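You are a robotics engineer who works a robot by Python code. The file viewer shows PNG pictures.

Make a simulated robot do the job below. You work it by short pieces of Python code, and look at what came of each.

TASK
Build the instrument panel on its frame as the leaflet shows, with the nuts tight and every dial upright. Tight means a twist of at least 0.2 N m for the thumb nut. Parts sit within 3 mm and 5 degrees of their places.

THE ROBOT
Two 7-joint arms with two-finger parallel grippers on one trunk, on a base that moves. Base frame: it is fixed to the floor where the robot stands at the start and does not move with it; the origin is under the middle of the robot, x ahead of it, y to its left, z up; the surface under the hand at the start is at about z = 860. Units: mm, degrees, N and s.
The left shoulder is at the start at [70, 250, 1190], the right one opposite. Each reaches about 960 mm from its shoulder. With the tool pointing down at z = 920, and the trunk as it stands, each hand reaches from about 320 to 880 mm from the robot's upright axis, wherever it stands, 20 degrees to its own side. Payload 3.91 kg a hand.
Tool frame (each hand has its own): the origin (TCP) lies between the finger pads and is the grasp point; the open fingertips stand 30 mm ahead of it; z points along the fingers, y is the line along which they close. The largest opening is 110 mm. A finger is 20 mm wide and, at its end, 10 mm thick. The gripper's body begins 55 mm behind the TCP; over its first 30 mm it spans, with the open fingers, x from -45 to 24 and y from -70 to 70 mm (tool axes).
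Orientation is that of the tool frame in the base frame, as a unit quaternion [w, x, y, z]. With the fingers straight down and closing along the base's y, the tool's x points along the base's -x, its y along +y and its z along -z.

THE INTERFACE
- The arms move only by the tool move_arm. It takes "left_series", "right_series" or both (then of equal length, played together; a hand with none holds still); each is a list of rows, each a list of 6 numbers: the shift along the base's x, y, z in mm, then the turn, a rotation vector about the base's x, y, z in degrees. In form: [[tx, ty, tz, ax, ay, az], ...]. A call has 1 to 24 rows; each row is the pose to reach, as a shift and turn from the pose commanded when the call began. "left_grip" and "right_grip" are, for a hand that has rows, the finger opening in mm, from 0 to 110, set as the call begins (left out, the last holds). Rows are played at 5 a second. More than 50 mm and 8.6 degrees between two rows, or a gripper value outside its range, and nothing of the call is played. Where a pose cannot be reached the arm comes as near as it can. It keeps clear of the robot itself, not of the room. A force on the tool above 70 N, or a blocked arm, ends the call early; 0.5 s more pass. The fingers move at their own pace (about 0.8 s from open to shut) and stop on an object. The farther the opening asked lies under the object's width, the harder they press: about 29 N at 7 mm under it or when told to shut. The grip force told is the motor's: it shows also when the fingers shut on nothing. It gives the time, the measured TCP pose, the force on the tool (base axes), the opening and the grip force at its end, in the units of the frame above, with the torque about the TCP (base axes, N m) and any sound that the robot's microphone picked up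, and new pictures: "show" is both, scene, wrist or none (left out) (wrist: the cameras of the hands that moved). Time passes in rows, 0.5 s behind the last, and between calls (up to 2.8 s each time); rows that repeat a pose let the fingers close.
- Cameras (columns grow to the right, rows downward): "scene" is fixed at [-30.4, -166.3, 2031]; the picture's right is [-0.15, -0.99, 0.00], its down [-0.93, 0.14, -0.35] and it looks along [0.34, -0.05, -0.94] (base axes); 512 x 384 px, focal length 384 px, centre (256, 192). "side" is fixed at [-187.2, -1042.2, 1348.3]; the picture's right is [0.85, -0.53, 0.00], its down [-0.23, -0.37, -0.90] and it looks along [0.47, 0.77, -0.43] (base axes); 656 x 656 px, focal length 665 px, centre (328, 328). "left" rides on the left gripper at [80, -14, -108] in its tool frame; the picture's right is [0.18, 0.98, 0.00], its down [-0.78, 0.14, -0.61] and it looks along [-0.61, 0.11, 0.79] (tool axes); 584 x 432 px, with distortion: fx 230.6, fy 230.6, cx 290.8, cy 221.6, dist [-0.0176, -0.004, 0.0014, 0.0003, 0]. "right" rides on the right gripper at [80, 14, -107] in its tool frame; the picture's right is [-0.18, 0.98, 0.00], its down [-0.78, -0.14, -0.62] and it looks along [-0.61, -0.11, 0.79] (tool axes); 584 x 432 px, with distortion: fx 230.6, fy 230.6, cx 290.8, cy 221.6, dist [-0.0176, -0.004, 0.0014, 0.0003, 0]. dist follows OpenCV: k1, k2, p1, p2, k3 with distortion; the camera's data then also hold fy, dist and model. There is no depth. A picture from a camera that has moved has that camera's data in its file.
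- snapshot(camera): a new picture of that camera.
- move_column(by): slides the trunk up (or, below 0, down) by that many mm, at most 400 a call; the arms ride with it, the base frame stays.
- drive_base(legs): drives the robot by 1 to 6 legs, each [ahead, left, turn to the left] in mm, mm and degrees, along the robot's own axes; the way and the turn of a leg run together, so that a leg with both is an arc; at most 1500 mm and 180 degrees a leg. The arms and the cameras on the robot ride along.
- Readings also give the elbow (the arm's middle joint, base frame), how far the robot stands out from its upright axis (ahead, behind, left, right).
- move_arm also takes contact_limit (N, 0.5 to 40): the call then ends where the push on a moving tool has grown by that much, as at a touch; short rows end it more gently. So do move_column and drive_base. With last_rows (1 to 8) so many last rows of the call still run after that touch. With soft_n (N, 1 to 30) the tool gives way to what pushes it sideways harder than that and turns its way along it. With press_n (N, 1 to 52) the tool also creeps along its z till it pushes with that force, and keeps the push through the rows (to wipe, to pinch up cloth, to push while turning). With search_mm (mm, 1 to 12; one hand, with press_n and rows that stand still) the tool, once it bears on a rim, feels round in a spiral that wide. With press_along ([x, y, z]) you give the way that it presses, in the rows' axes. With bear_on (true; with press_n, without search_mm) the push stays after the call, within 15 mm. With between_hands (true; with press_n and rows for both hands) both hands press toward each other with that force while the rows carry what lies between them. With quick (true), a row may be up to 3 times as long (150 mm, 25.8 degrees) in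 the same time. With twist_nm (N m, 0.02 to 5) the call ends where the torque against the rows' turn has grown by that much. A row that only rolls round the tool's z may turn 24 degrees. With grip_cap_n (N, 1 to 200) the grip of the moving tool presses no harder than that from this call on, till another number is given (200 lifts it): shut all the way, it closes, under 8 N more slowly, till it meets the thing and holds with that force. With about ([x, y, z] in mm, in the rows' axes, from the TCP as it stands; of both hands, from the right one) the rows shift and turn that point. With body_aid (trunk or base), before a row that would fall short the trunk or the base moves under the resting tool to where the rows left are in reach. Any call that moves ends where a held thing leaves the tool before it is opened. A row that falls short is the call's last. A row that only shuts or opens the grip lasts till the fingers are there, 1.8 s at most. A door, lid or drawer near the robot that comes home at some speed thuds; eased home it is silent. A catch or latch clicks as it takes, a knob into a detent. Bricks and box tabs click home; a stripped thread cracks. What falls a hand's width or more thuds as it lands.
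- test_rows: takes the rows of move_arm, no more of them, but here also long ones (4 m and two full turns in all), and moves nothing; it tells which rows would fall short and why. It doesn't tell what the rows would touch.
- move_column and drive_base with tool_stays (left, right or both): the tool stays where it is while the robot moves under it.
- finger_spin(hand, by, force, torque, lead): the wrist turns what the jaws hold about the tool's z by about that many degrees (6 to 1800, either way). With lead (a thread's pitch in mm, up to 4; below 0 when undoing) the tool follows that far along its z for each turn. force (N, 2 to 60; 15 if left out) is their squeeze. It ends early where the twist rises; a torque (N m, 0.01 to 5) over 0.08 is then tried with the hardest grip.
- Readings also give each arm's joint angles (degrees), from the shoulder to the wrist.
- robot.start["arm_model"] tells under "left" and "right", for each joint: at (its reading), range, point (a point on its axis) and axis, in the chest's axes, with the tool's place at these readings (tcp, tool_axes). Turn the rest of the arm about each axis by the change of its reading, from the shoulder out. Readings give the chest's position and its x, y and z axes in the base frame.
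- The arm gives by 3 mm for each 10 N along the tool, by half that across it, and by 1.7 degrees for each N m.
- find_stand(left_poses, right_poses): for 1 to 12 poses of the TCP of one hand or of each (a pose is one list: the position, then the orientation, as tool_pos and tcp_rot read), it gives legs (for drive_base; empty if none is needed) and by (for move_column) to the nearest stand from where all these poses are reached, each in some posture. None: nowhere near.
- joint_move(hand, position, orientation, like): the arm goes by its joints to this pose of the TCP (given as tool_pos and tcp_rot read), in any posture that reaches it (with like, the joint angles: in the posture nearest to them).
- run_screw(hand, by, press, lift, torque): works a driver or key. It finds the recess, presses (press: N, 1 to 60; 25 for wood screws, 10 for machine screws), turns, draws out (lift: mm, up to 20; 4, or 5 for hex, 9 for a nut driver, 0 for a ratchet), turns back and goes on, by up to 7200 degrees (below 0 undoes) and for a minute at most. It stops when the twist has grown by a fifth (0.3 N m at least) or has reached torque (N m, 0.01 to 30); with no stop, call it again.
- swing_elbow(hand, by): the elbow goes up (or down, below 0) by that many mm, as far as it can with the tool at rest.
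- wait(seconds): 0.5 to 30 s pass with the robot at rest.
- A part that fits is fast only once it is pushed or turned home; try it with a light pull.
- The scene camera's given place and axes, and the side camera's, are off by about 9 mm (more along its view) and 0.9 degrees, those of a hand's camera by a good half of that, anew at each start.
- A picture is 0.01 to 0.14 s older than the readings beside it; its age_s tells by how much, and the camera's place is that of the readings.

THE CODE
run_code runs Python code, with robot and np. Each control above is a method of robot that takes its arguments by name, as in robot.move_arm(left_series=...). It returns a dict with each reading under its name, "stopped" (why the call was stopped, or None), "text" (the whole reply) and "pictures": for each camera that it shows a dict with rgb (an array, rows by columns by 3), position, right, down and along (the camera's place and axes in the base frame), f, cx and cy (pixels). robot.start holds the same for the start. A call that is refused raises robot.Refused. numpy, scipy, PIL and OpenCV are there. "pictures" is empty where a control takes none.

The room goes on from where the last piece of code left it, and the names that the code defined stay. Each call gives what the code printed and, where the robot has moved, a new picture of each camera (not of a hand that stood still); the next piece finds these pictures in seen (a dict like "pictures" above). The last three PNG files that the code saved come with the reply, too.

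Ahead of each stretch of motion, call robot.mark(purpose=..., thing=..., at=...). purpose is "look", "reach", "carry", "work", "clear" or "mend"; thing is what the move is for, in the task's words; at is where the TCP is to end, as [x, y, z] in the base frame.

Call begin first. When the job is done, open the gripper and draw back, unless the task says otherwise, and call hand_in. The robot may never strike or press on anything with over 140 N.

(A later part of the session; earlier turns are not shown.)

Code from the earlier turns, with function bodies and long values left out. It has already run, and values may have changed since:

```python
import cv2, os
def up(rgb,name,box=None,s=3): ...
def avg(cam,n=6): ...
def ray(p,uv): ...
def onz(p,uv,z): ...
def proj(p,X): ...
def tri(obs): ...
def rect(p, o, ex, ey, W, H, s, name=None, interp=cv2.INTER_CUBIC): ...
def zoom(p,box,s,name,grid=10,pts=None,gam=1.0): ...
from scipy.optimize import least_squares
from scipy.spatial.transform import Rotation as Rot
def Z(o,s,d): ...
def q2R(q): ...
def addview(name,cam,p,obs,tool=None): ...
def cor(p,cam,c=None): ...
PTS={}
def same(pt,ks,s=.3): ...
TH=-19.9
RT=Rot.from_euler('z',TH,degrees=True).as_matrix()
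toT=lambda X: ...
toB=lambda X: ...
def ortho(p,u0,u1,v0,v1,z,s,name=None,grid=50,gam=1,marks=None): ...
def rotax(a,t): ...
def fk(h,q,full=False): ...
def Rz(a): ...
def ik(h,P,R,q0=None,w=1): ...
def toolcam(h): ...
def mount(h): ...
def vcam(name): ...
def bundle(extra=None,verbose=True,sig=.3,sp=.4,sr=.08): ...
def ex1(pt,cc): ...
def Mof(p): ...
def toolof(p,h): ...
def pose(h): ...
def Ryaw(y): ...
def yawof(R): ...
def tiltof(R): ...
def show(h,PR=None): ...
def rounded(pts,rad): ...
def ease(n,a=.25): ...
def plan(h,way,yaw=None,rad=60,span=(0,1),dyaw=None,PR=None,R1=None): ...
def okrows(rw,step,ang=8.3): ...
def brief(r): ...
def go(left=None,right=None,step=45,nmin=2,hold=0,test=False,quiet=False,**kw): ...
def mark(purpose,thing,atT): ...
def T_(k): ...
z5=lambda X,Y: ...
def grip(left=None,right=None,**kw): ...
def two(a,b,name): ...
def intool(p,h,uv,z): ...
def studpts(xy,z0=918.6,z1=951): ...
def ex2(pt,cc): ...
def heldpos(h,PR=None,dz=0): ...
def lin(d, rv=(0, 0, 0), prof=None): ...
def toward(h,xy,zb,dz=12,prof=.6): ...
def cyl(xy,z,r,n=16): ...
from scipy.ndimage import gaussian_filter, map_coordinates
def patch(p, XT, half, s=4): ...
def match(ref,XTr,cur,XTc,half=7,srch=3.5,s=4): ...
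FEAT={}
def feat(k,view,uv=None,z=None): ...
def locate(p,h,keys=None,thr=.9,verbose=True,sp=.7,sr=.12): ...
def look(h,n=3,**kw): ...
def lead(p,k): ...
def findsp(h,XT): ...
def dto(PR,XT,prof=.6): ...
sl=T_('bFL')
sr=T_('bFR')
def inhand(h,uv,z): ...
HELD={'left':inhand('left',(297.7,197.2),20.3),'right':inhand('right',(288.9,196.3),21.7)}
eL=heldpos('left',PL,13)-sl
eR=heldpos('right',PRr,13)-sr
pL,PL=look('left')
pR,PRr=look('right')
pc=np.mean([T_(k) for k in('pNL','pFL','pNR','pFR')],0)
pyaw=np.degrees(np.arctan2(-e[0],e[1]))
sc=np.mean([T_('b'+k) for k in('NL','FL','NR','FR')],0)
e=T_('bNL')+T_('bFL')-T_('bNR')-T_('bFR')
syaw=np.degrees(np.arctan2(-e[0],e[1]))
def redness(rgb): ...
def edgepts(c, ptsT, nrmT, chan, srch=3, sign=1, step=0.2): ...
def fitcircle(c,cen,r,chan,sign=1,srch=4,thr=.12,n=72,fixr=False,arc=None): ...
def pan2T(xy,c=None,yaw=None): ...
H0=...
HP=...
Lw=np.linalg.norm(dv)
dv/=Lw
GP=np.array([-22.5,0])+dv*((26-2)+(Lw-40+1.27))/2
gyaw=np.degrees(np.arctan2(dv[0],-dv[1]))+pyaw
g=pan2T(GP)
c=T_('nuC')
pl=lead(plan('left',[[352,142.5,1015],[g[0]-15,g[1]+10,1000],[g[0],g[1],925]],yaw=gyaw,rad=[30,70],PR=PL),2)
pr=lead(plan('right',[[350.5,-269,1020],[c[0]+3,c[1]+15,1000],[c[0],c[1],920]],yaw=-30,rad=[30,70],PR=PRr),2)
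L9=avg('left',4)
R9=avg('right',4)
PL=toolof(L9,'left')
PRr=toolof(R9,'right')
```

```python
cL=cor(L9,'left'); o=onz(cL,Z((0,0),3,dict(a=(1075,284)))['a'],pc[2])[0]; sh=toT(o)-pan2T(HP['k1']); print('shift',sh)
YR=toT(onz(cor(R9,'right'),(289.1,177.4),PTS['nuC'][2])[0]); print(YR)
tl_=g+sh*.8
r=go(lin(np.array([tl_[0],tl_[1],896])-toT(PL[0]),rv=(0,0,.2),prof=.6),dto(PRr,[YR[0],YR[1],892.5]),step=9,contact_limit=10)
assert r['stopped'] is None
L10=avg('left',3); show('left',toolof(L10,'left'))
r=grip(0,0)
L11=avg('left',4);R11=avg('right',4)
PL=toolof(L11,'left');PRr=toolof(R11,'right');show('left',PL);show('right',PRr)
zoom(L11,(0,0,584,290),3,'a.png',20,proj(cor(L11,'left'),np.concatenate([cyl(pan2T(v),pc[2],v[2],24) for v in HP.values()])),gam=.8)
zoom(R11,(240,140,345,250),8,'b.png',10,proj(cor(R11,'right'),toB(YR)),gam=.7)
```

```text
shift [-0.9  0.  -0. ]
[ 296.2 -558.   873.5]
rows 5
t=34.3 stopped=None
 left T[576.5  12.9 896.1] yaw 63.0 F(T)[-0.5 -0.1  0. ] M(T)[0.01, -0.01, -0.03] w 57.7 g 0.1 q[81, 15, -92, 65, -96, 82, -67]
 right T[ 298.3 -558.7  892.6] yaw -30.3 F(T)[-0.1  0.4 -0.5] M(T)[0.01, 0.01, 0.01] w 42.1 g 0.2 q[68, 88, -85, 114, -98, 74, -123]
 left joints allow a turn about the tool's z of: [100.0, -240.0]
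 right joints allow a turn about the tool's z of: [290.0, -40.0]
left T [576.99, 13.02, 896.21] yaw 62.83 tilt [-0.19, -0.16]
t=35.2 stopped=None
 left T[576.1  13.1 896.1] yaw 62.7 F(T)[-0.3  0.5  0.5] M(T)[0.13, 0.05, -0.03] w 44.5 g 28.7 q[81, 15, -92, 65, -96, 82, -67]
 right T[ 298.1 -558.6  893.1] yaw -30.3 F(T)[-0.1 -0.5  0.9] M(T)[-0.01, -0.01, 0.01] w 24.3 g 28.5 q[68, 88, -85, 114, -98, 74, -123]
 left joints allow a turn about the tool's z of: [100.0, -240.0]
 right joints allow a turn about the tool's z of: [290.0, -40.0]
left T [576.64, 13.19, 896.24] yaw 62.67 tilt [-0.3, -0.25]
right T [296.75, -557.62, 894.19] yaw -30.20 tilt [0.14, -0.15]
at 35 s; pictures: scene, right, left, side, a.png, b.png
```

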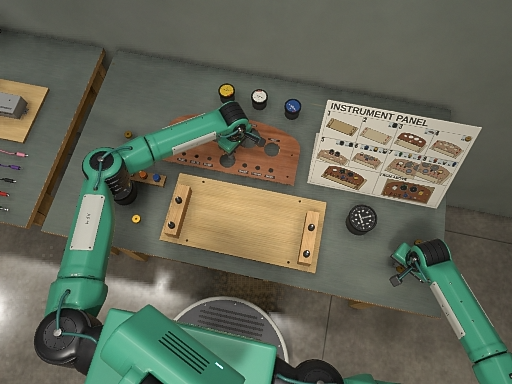

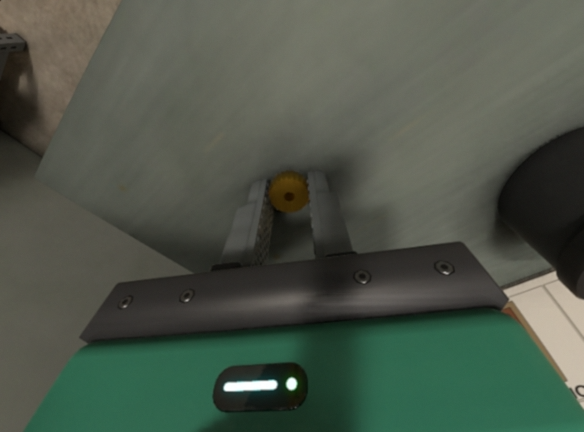

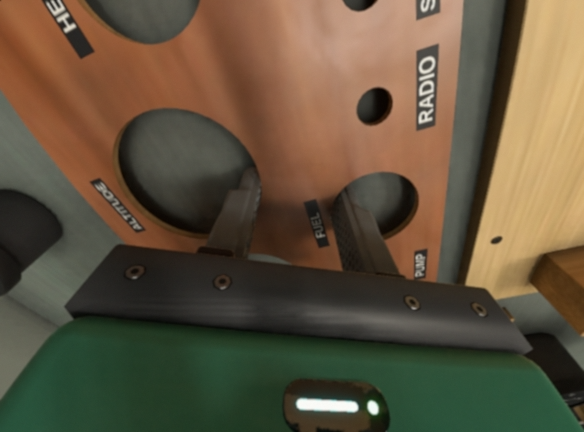

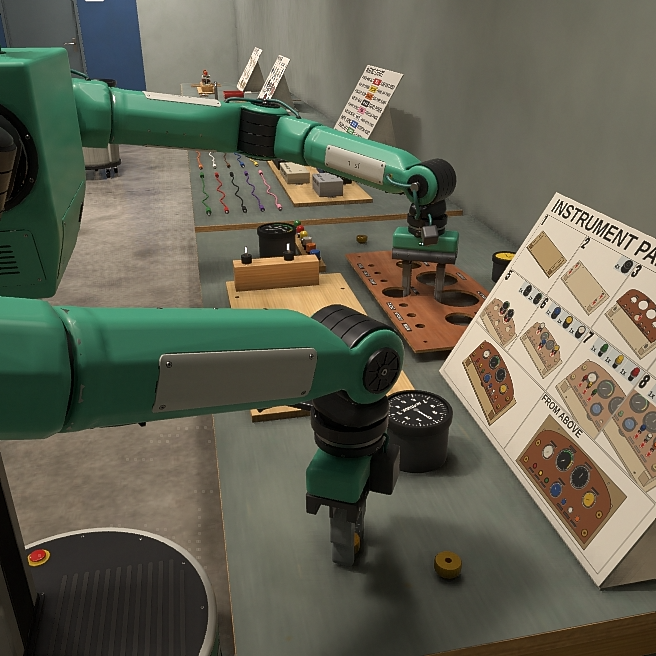

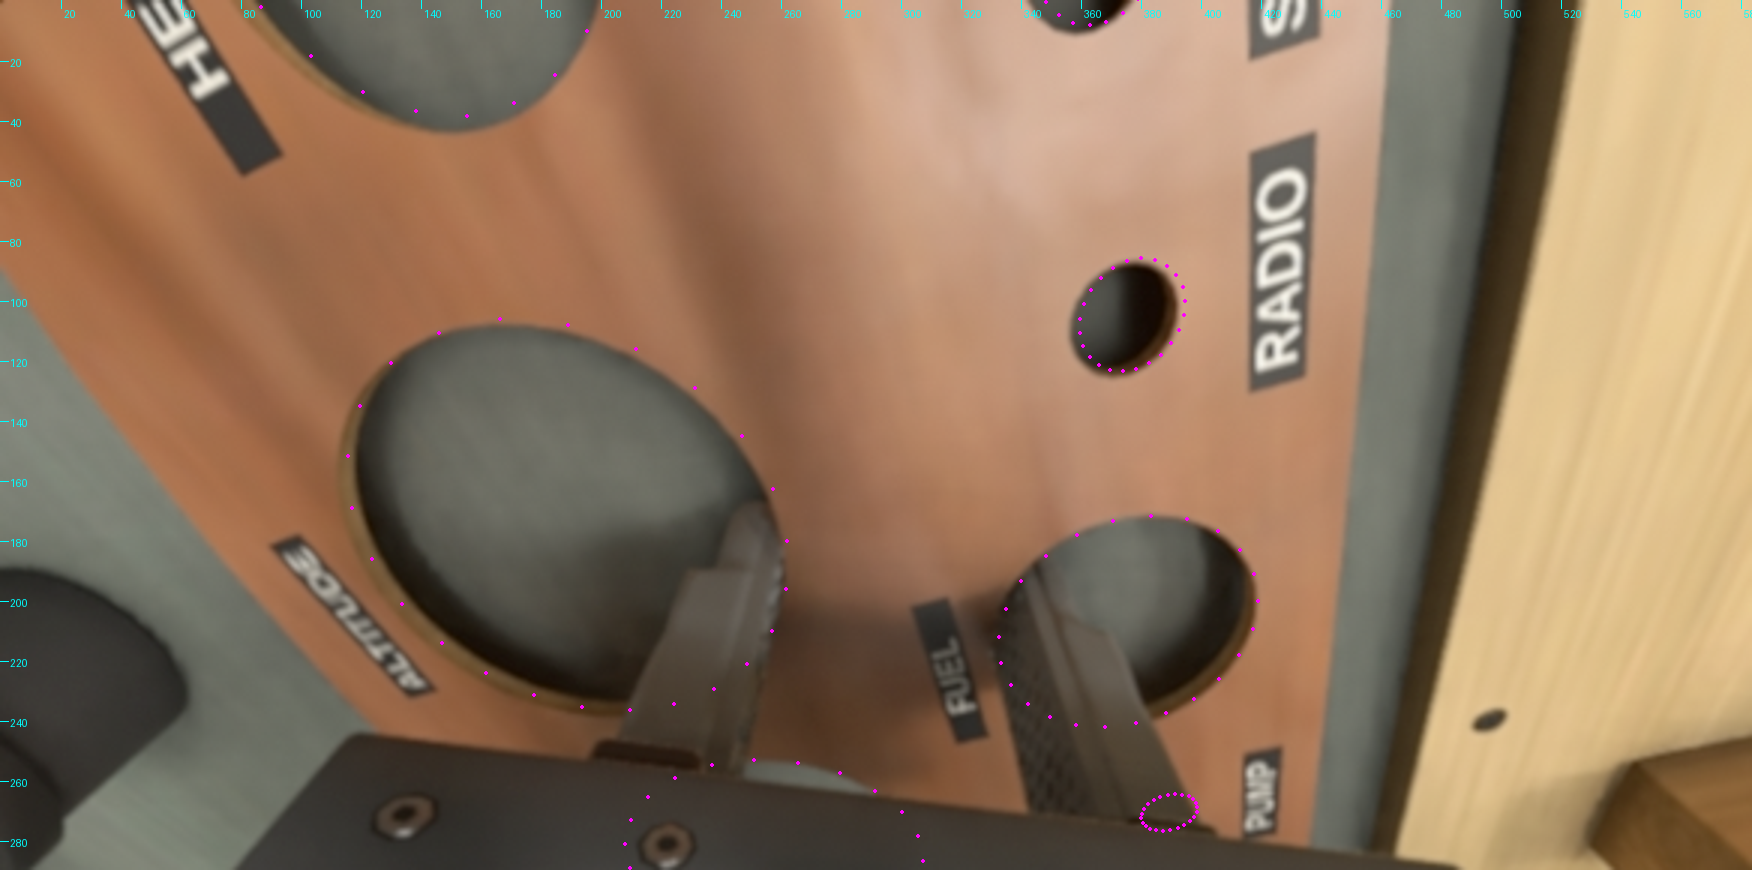

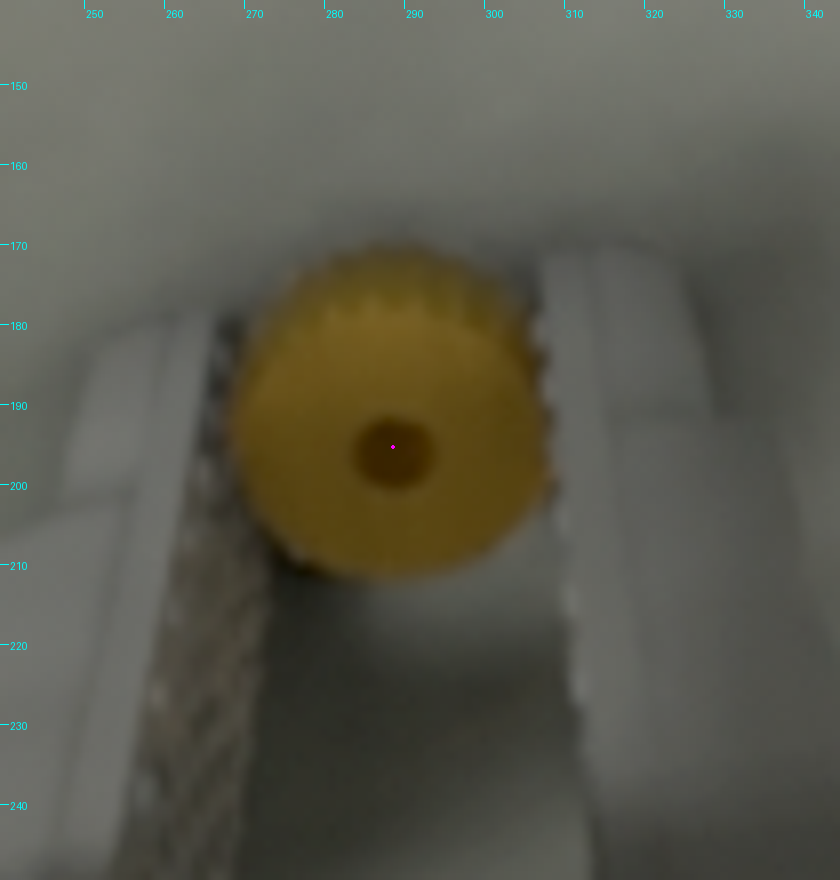

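```python
HELD['right']=inhand('right',(288.8,196.2),19.9); print(HELD['right'])
def xf(c,P,R):
    # camera expressed in a frame (P,R)
    q=dict(c); q['position']=R.T@(c['position']-P)
    for k in('right','down','along'): q[k]=R.T@c[k]
    return q
def pmodel():
    pts=[];nr=[];rim=[]
    for k,(a,b,r) in HP.items():
        n=int(max(16,r*2.5)); t=np.arange(n)*2*np.pi/n; N=np.stack([np.cos(t),np.sin(t),0*t],1)
        pts.append(np.array([a,b,0])+r*N); nr.append(N)
    b=np.arange(-226,227,4.); pts.append(np.stack([-65+0*b,b,0*b],1)); nr.append(np.tile([1.,0,0],(len(b),1)))
    a=np.arange(-61,40,4.)
    for s in(1,-1): pts.append(np.stack([a,s*230+0*a,0*a],1)); nr.append(np.tile([0,-s*1.,0],(len(a),1)))
    return np.concatenate(pts),np.concatenate(nr)   # normals point into the panel
def edges_local(q,pts,nr,chan,srch,step=.2):
    t=np.arange(-srch,srch+1e-6,step); X=pts[:,None,:]+t[None,:,None]*nr[:,None,:]
    uv=proj(q,X.reshape(-1,3)).reshape(len(pts),len(t),2)
    Xc=pts-q['position']; dep=Xc@q['along']
    ok=((uv[...,0]>2)&(uv[...,0]<chan.shape[1]-3)&(uv[...,1]>2)&(uv[...,1]<chan.shape[0]-3)).all(1)&(dep>.5*np.linalg.norm(Xc,axis=1))
    v=map_coordinates(chan,[np.clip(uv[...,1],0,700),np.clip(uv[...,0],0,700)],order=3,mode='nearest')
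    g=gaussian_filter(np.gradient(v,axis=1),(0,1.5)); i=g.argmax(1); ok&=(i>1)&(i<len(t)-2); i=np.clip(i,1,len(t)-2); k=np.arange(len(i))
    den=g[k,i-1]-2*g[k,i]+g[k,i+1]; den[den==0]=-1
    off=t[i]+.5*(g[k,i-1]-g[k,i+1])/den*step
    return proj(q,pts+off[:,None]*nr),ok,v[:,-3:].mean(1)-v[:,:3].mean(1),uv
def handmask(h,w):
    m=np.zeros((432,584),np.uint8); c=cor(mount(h),h)
    for s in(1,-1):
        X=[[x,s*y,z] for x in(-11.5,11.5) for y,z in((w/2-1.5,31.5),(w/2+12,31.5),(w/2-1.5,-55),(w/2+19,-55),(w/2+16,12))]
        cv2.fillConvexPoly(m,cv2.convexHull(proj(c,X).astype(np.int32)),1)
    poly=np.array([[0,432],[60,300],[115,238],[490,282],[584,350],[584,432]]) if h=='left' else np.array([[584,432],[515,300],[485,234],[105,272],[0,380],[0,432]])
    cv2.fillPoly(m,[poly.astype(np.int32)],1); return m
def fitpanel(views,P,R,sp=(5,5,1),sr=(.5,.5,3),iters=(4,2.5,1.6),name=None,thr=25):
    # views: list of (camera, mask); P,R: first guess of the panel's frame in the cameras' frame
    pts,nr=pmodel(); x=np.zeros(6); P=np.array(P,float)
    PRx=lambda x:(P+R@x[:3],R@Rot.from_rotvec(np.radians(x[3:])).as_matrix())
    for srch in iters:
        D=[]
        for c,m in views:
            q=xf(c,*PRx(x)); U,ok,con,uv=edges_local(q,pts,nr,c['rgb'][...,0].astype(float),srch)
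            ok&=(con>thr)&(((q['position']-pts)*nr).sum(1)>0)
            if m is not None: ok&=m[np.clip(uv[...,1],0,m.shape[0]-1).astype(int),np.clip(uv[...,0],0,m.shape[1]-1).astype(int)].max(1)==0
            tg=np.cross(nr[ok],[0,0,1]); d=proj(q,pts[ok]+.2*tg)-proj(q,pts[ok]); n2=np.stack([-d[:,1],d[:,0]],1); n2/=np.linalg.norm(n2,axis=1,keepdims=True)
            n2*=np.sign(((proj(q,pts[ok]+.2*nr[ok])-proj(q,pts[ok]))*n2).sum(1))[:,None]
            D.append((c,pts[ok],U[ok],n2))
        def f(y):
            x=y[:6]
            return np.concatenate([(((proj(xf(c,*PRx(x)),p)-U)*n2).sum(1)-y[6+i])/.5 for i,(c,p,U,n2) in enumerate(D)]+[x/np.array(list(sp)+list(sr)),y[6:]/.1])
        s=least_squares(f,np.concatenate([x,np.zeros(len(D))]),loss='cauchy',f_scale=1.); x=s.x[:6]
    print('panel fit',x.round(2).tolist(),'n',[len(d[1]) for d in D],'med px %.2f'%(np.median(np.abs(s.fun[:-6-len(D)]))*.5),'bias',s.x[6:].round(2).tolist())
    if name:
        for i,(c,p,U,n2) in enumerate(D): zoom(c,(0,0,584,300),3,name+str(i)+'.png',20,proj(xf(c,*PRx(x)),p),gam=.8)
    return PRx(x)
def showpan(P,R,lab=''):
    Rt=RT.T@R; print(lab,'panel T',toT(P).round(2).tolist(),'rotvec',Rot.from_matrix(Rt).as_rotvec(degrees=True).round(2).tolist())
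P0,Rp0=toB(pc),Rz(TH+pyaw)
for nm,p,w in(('L9',L9,58),('L10',L10,58),('L11',L11,44.5)):
    PP=fitpanel([(cor(p,'left'),handmask('left',w))],P0,Rp0,sr=(.15,.15,3),name='a' if nm=='L11' else None); showpan(*PP,nm)
PH=(PL[1].T@(PP[0]-PL[0]),PL[1].T@PP[1])
```

```text
[ 0.2 -0.5 19.9]
panel fit [-0.45, 0.14, 0.49, 0.15, 0.03, -0.1] n [145] med px 0.16 bias [-0.38]
L9 panel T [555.54, 35.6, 878.32] rotvec [0.15, 0.03, -0.3]
panel fit [0.24, 0.22, 0.1, -0.02, -0.07, -0.07] n [107] med px 0.14 bias [-0.35]
L10 panel T [556.23, 35.68, 877.93] rotvec [-0.02, -0.07, -0.28]
panel fit [0.73, 0.67, -0.3, -0.08, 0.05, 0.43] n [103] med px 0.15 bias [-0.74]
L11 panel T [556.72, 36.13, 877.53] rotvec [-0.08, 0.05, 0.22]
at 35 s; pictures: a0.png
```

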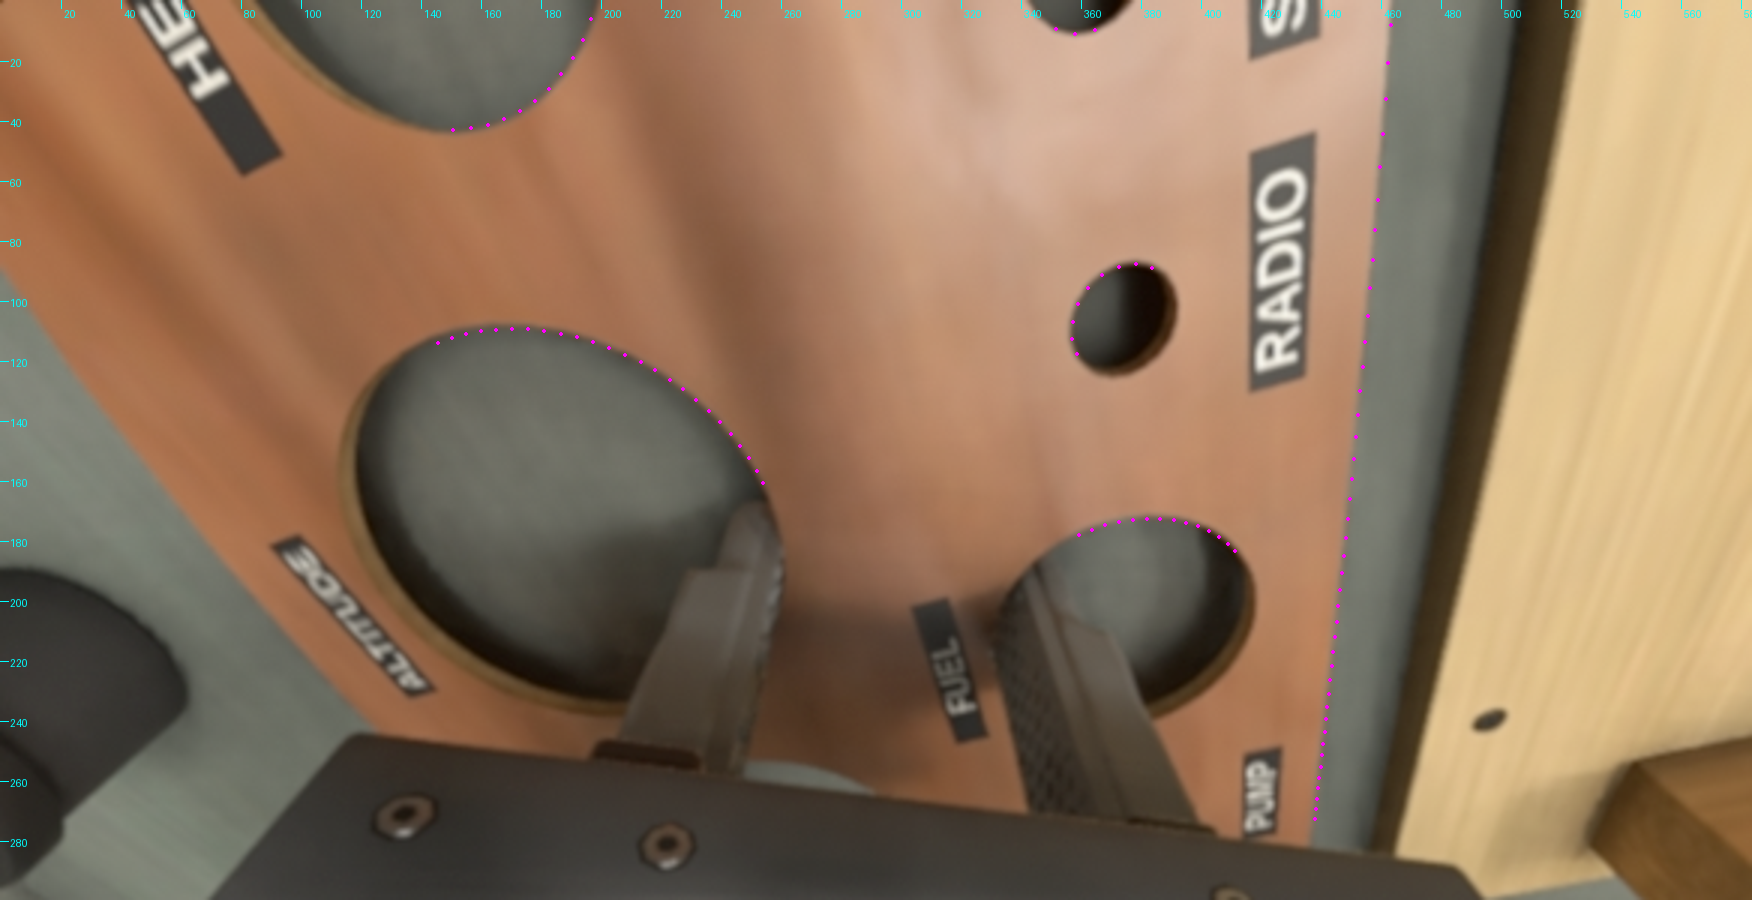

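```python
mark('carry','panel',[330.8,-85,954])
r=go(plan('left',[[576.6,13.2,935],[560,13,975]],rad=30,PR=PL),plan('right',[[296.8,-557,950],[305,-510,1010]],yaw=-20,rad=40,PR=PRr),step=22)
def panel_in_hand():
    global PH
    p=avg('left',3); PR=toolof(p,'left'); c=dict(cor(mount('left'),'left')); c['rgb']=p['rgb']
    PH=fitpanel([(c,handmask('left',44.5))],*PH,sp=(2,2,.7),sr=(3,3,2),name='a')
    return p,PR,(PR[0]+PR[1]@PH[0],PR[1]@PH[1])
PH0=PH
L12,PL,PP=panel_in_hand(); showpan(*PP); show('left',PL)
```

```text
rows 8
t=37.3 stopped=None
 left T[559.3  15.5 976.7] yaw 62.7 F(T)[-0.4  0.1 -1.7] M(T)[-0.05, 0.04, -0.03] w 44.5 g 29.1 q[87, 18, -90, 72, -93, 88, -63]
 right T[ 305.3 -510.7 1008.3] yaw -19.8 F(T)[ 0.   0.2 -0.2] M(T)[0.03, -0.01, 0.01] w 24.3 g 29.0 q[75, 86, -75, 120, -91, 91, -127]
 left joints allow a turn about the tool's z of: [100.0, -230.0]
 right joints allow a turn about the tool's z of: [290.0, -40.0]
panel fit [-0.03, -0.05, 0.04, 0.0, -0.01, 0.06] n [67] med px 0.20 bias [-0.82]
 panel T [539.34, 38.09, 957.77] rotvec [-0.04, -0.28, 0.38]
left T [559.22, 15.22, 976.54] yaw 62.76 tilt [0.03, -0.2]
at 37 s; pictures: scene, right, left, side, a0.png
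```

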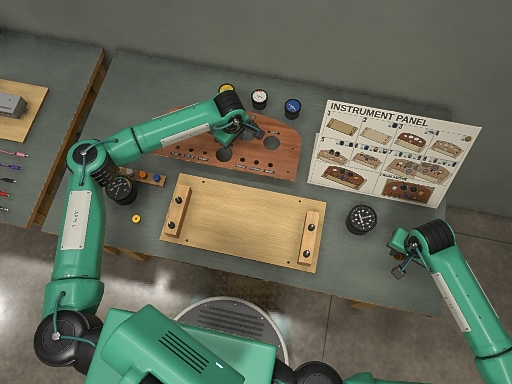

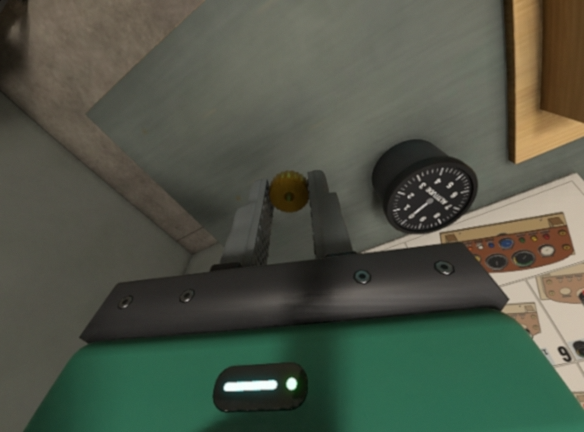

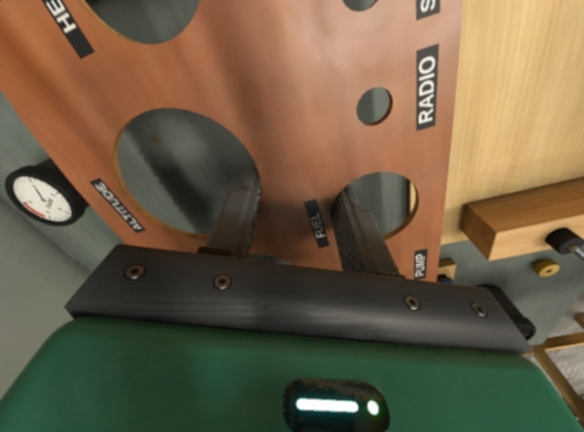

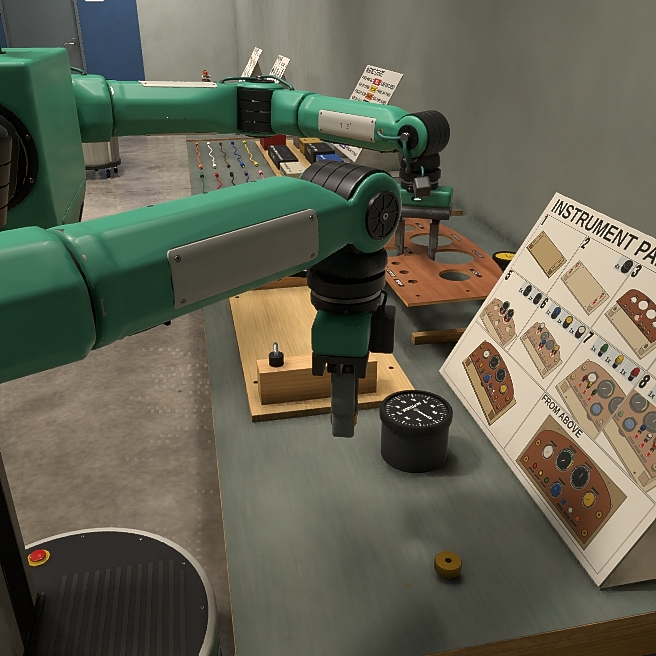

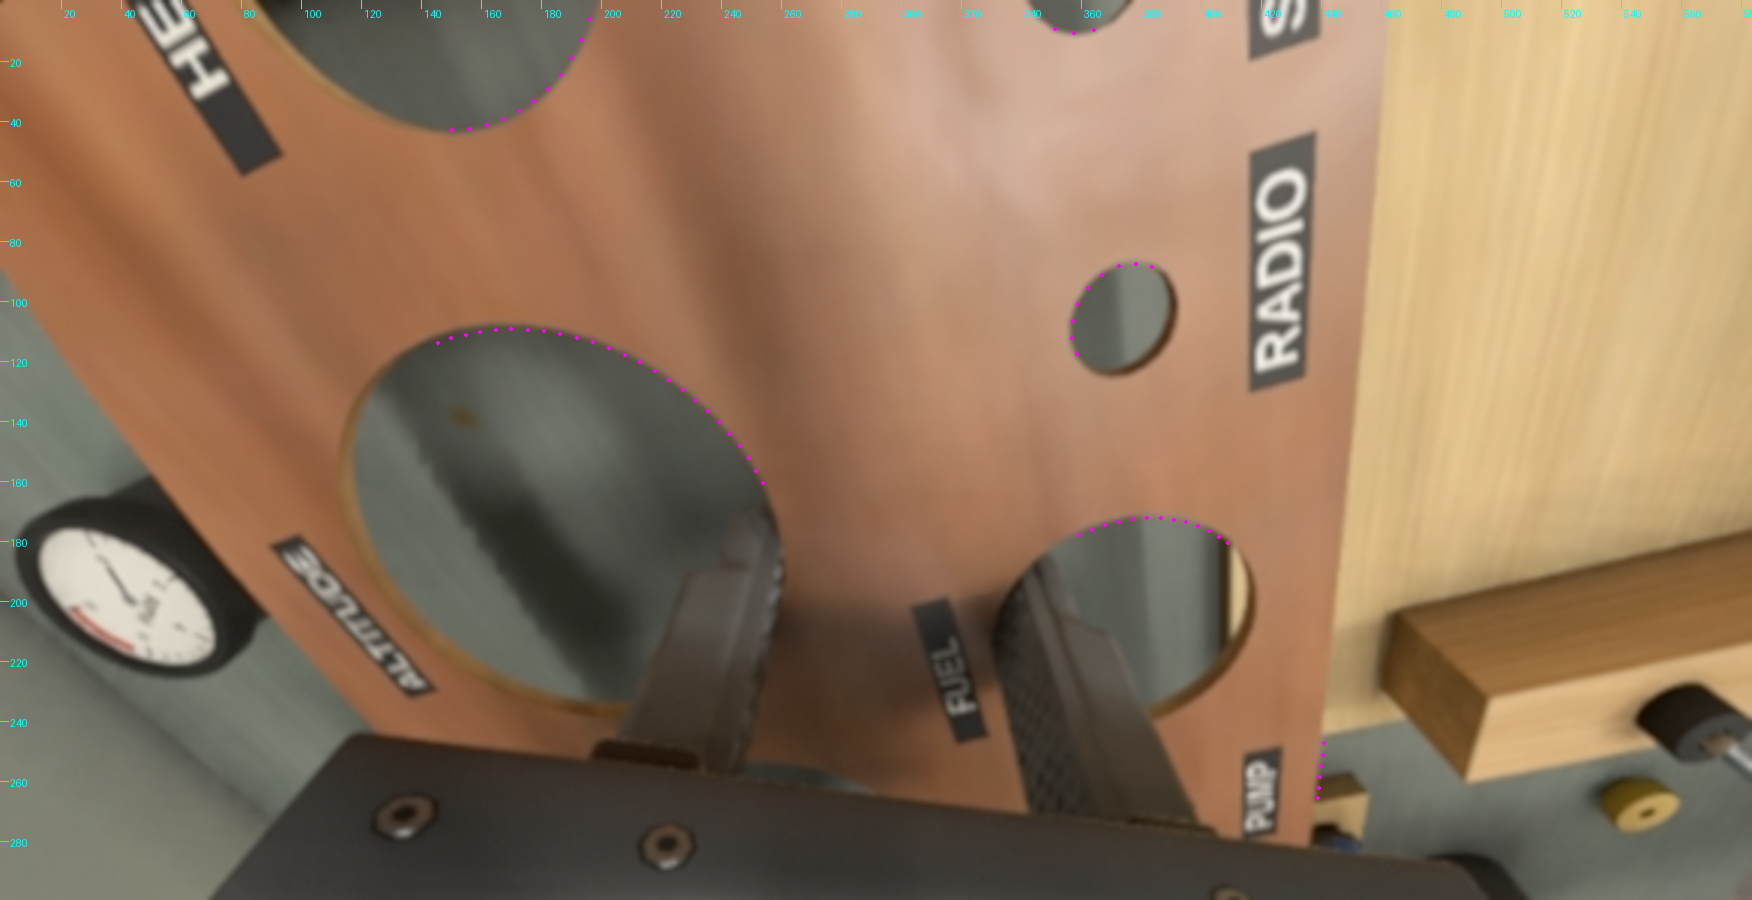

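```python
PH=PH0
def toolfor(zt):
    Rp=Rz(TH+syaw); Pp=toB([sc[0],sc[1],zt]); R=Rp@PH[1].T; return Pp-R@PH[0],R
Pt,Rt=toolfor(965); t=toT(Pt); print(t,yawof(Rt),tiltof(Rt))
r=go(plan('left',[[470,10,1000],[t[0]+8,t[1]+6,1000],t],rad=[60,20],PR=PL,dyaw=0,R1=Rt),plan('right',[[335,-348,1020]],yaw=-5),step=32)
L13=avg('left',3);R13=avg('right',4);S13=avg('side',3);C13=avg('scene',3)
PL=toolof(L13,'left');PP=(PL[0]+PL[1]@PH[0],PL[1]@PH[1]);showpan(*PP);print(sc,syaw)
holes=np.array([[a,b,0] for a in(-40,40) for b in(-205.2,205.2)])
zoom(R13,(230,0,584,270),5,'a.png',20,proj(cor(R13,'right'),np.concatenate([PP[0]+holes@PP[1].T,[toB(v[1]) for v in FEAT.values()]])),gam=.9)
zoom(C13,(150,150,340,285),8,'b.png',10,proj(cor(C13,'scene'),PP[0]+holes@PP[1].T),gam=.9)
```

```text
[330.9 -86.5 983.7] 62.26721157352952 [-0.2 -0.2]
rows 11
t=40.0 stopped=None
 left T[330.9 -87.6 981. ] yaw 62.6 F(T)[-0.3  0.6 -2.5] M(T)[-0.05, 0.02, -0.02] w 44.5 g 29.5 q[87, 15, -90, 108, -93, 89, -24]
 right T[ 334.8 -350.2 1020.3] yaw -5.3 F(T)[ 0.3  0.  -0.7] M(T)[0.02, -0.0, 0.0] w 24.3 g 29.0 q[80, 64, -75, 124, -90, 97, -116]
 left joints allow a turn about the tool's z of: [140.0, -200.0]
 right joints allow a turn about the tool's z of: [280.0, -50.0]
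 panel T [311.59, -65.3, 962.5] rotvec [-0.16, 0.01, 0.0]
[311.1 -63.3 919.3] -0.176778072679363
at 40 s; pictures: scene, right, left, side, a.png, b.png
```

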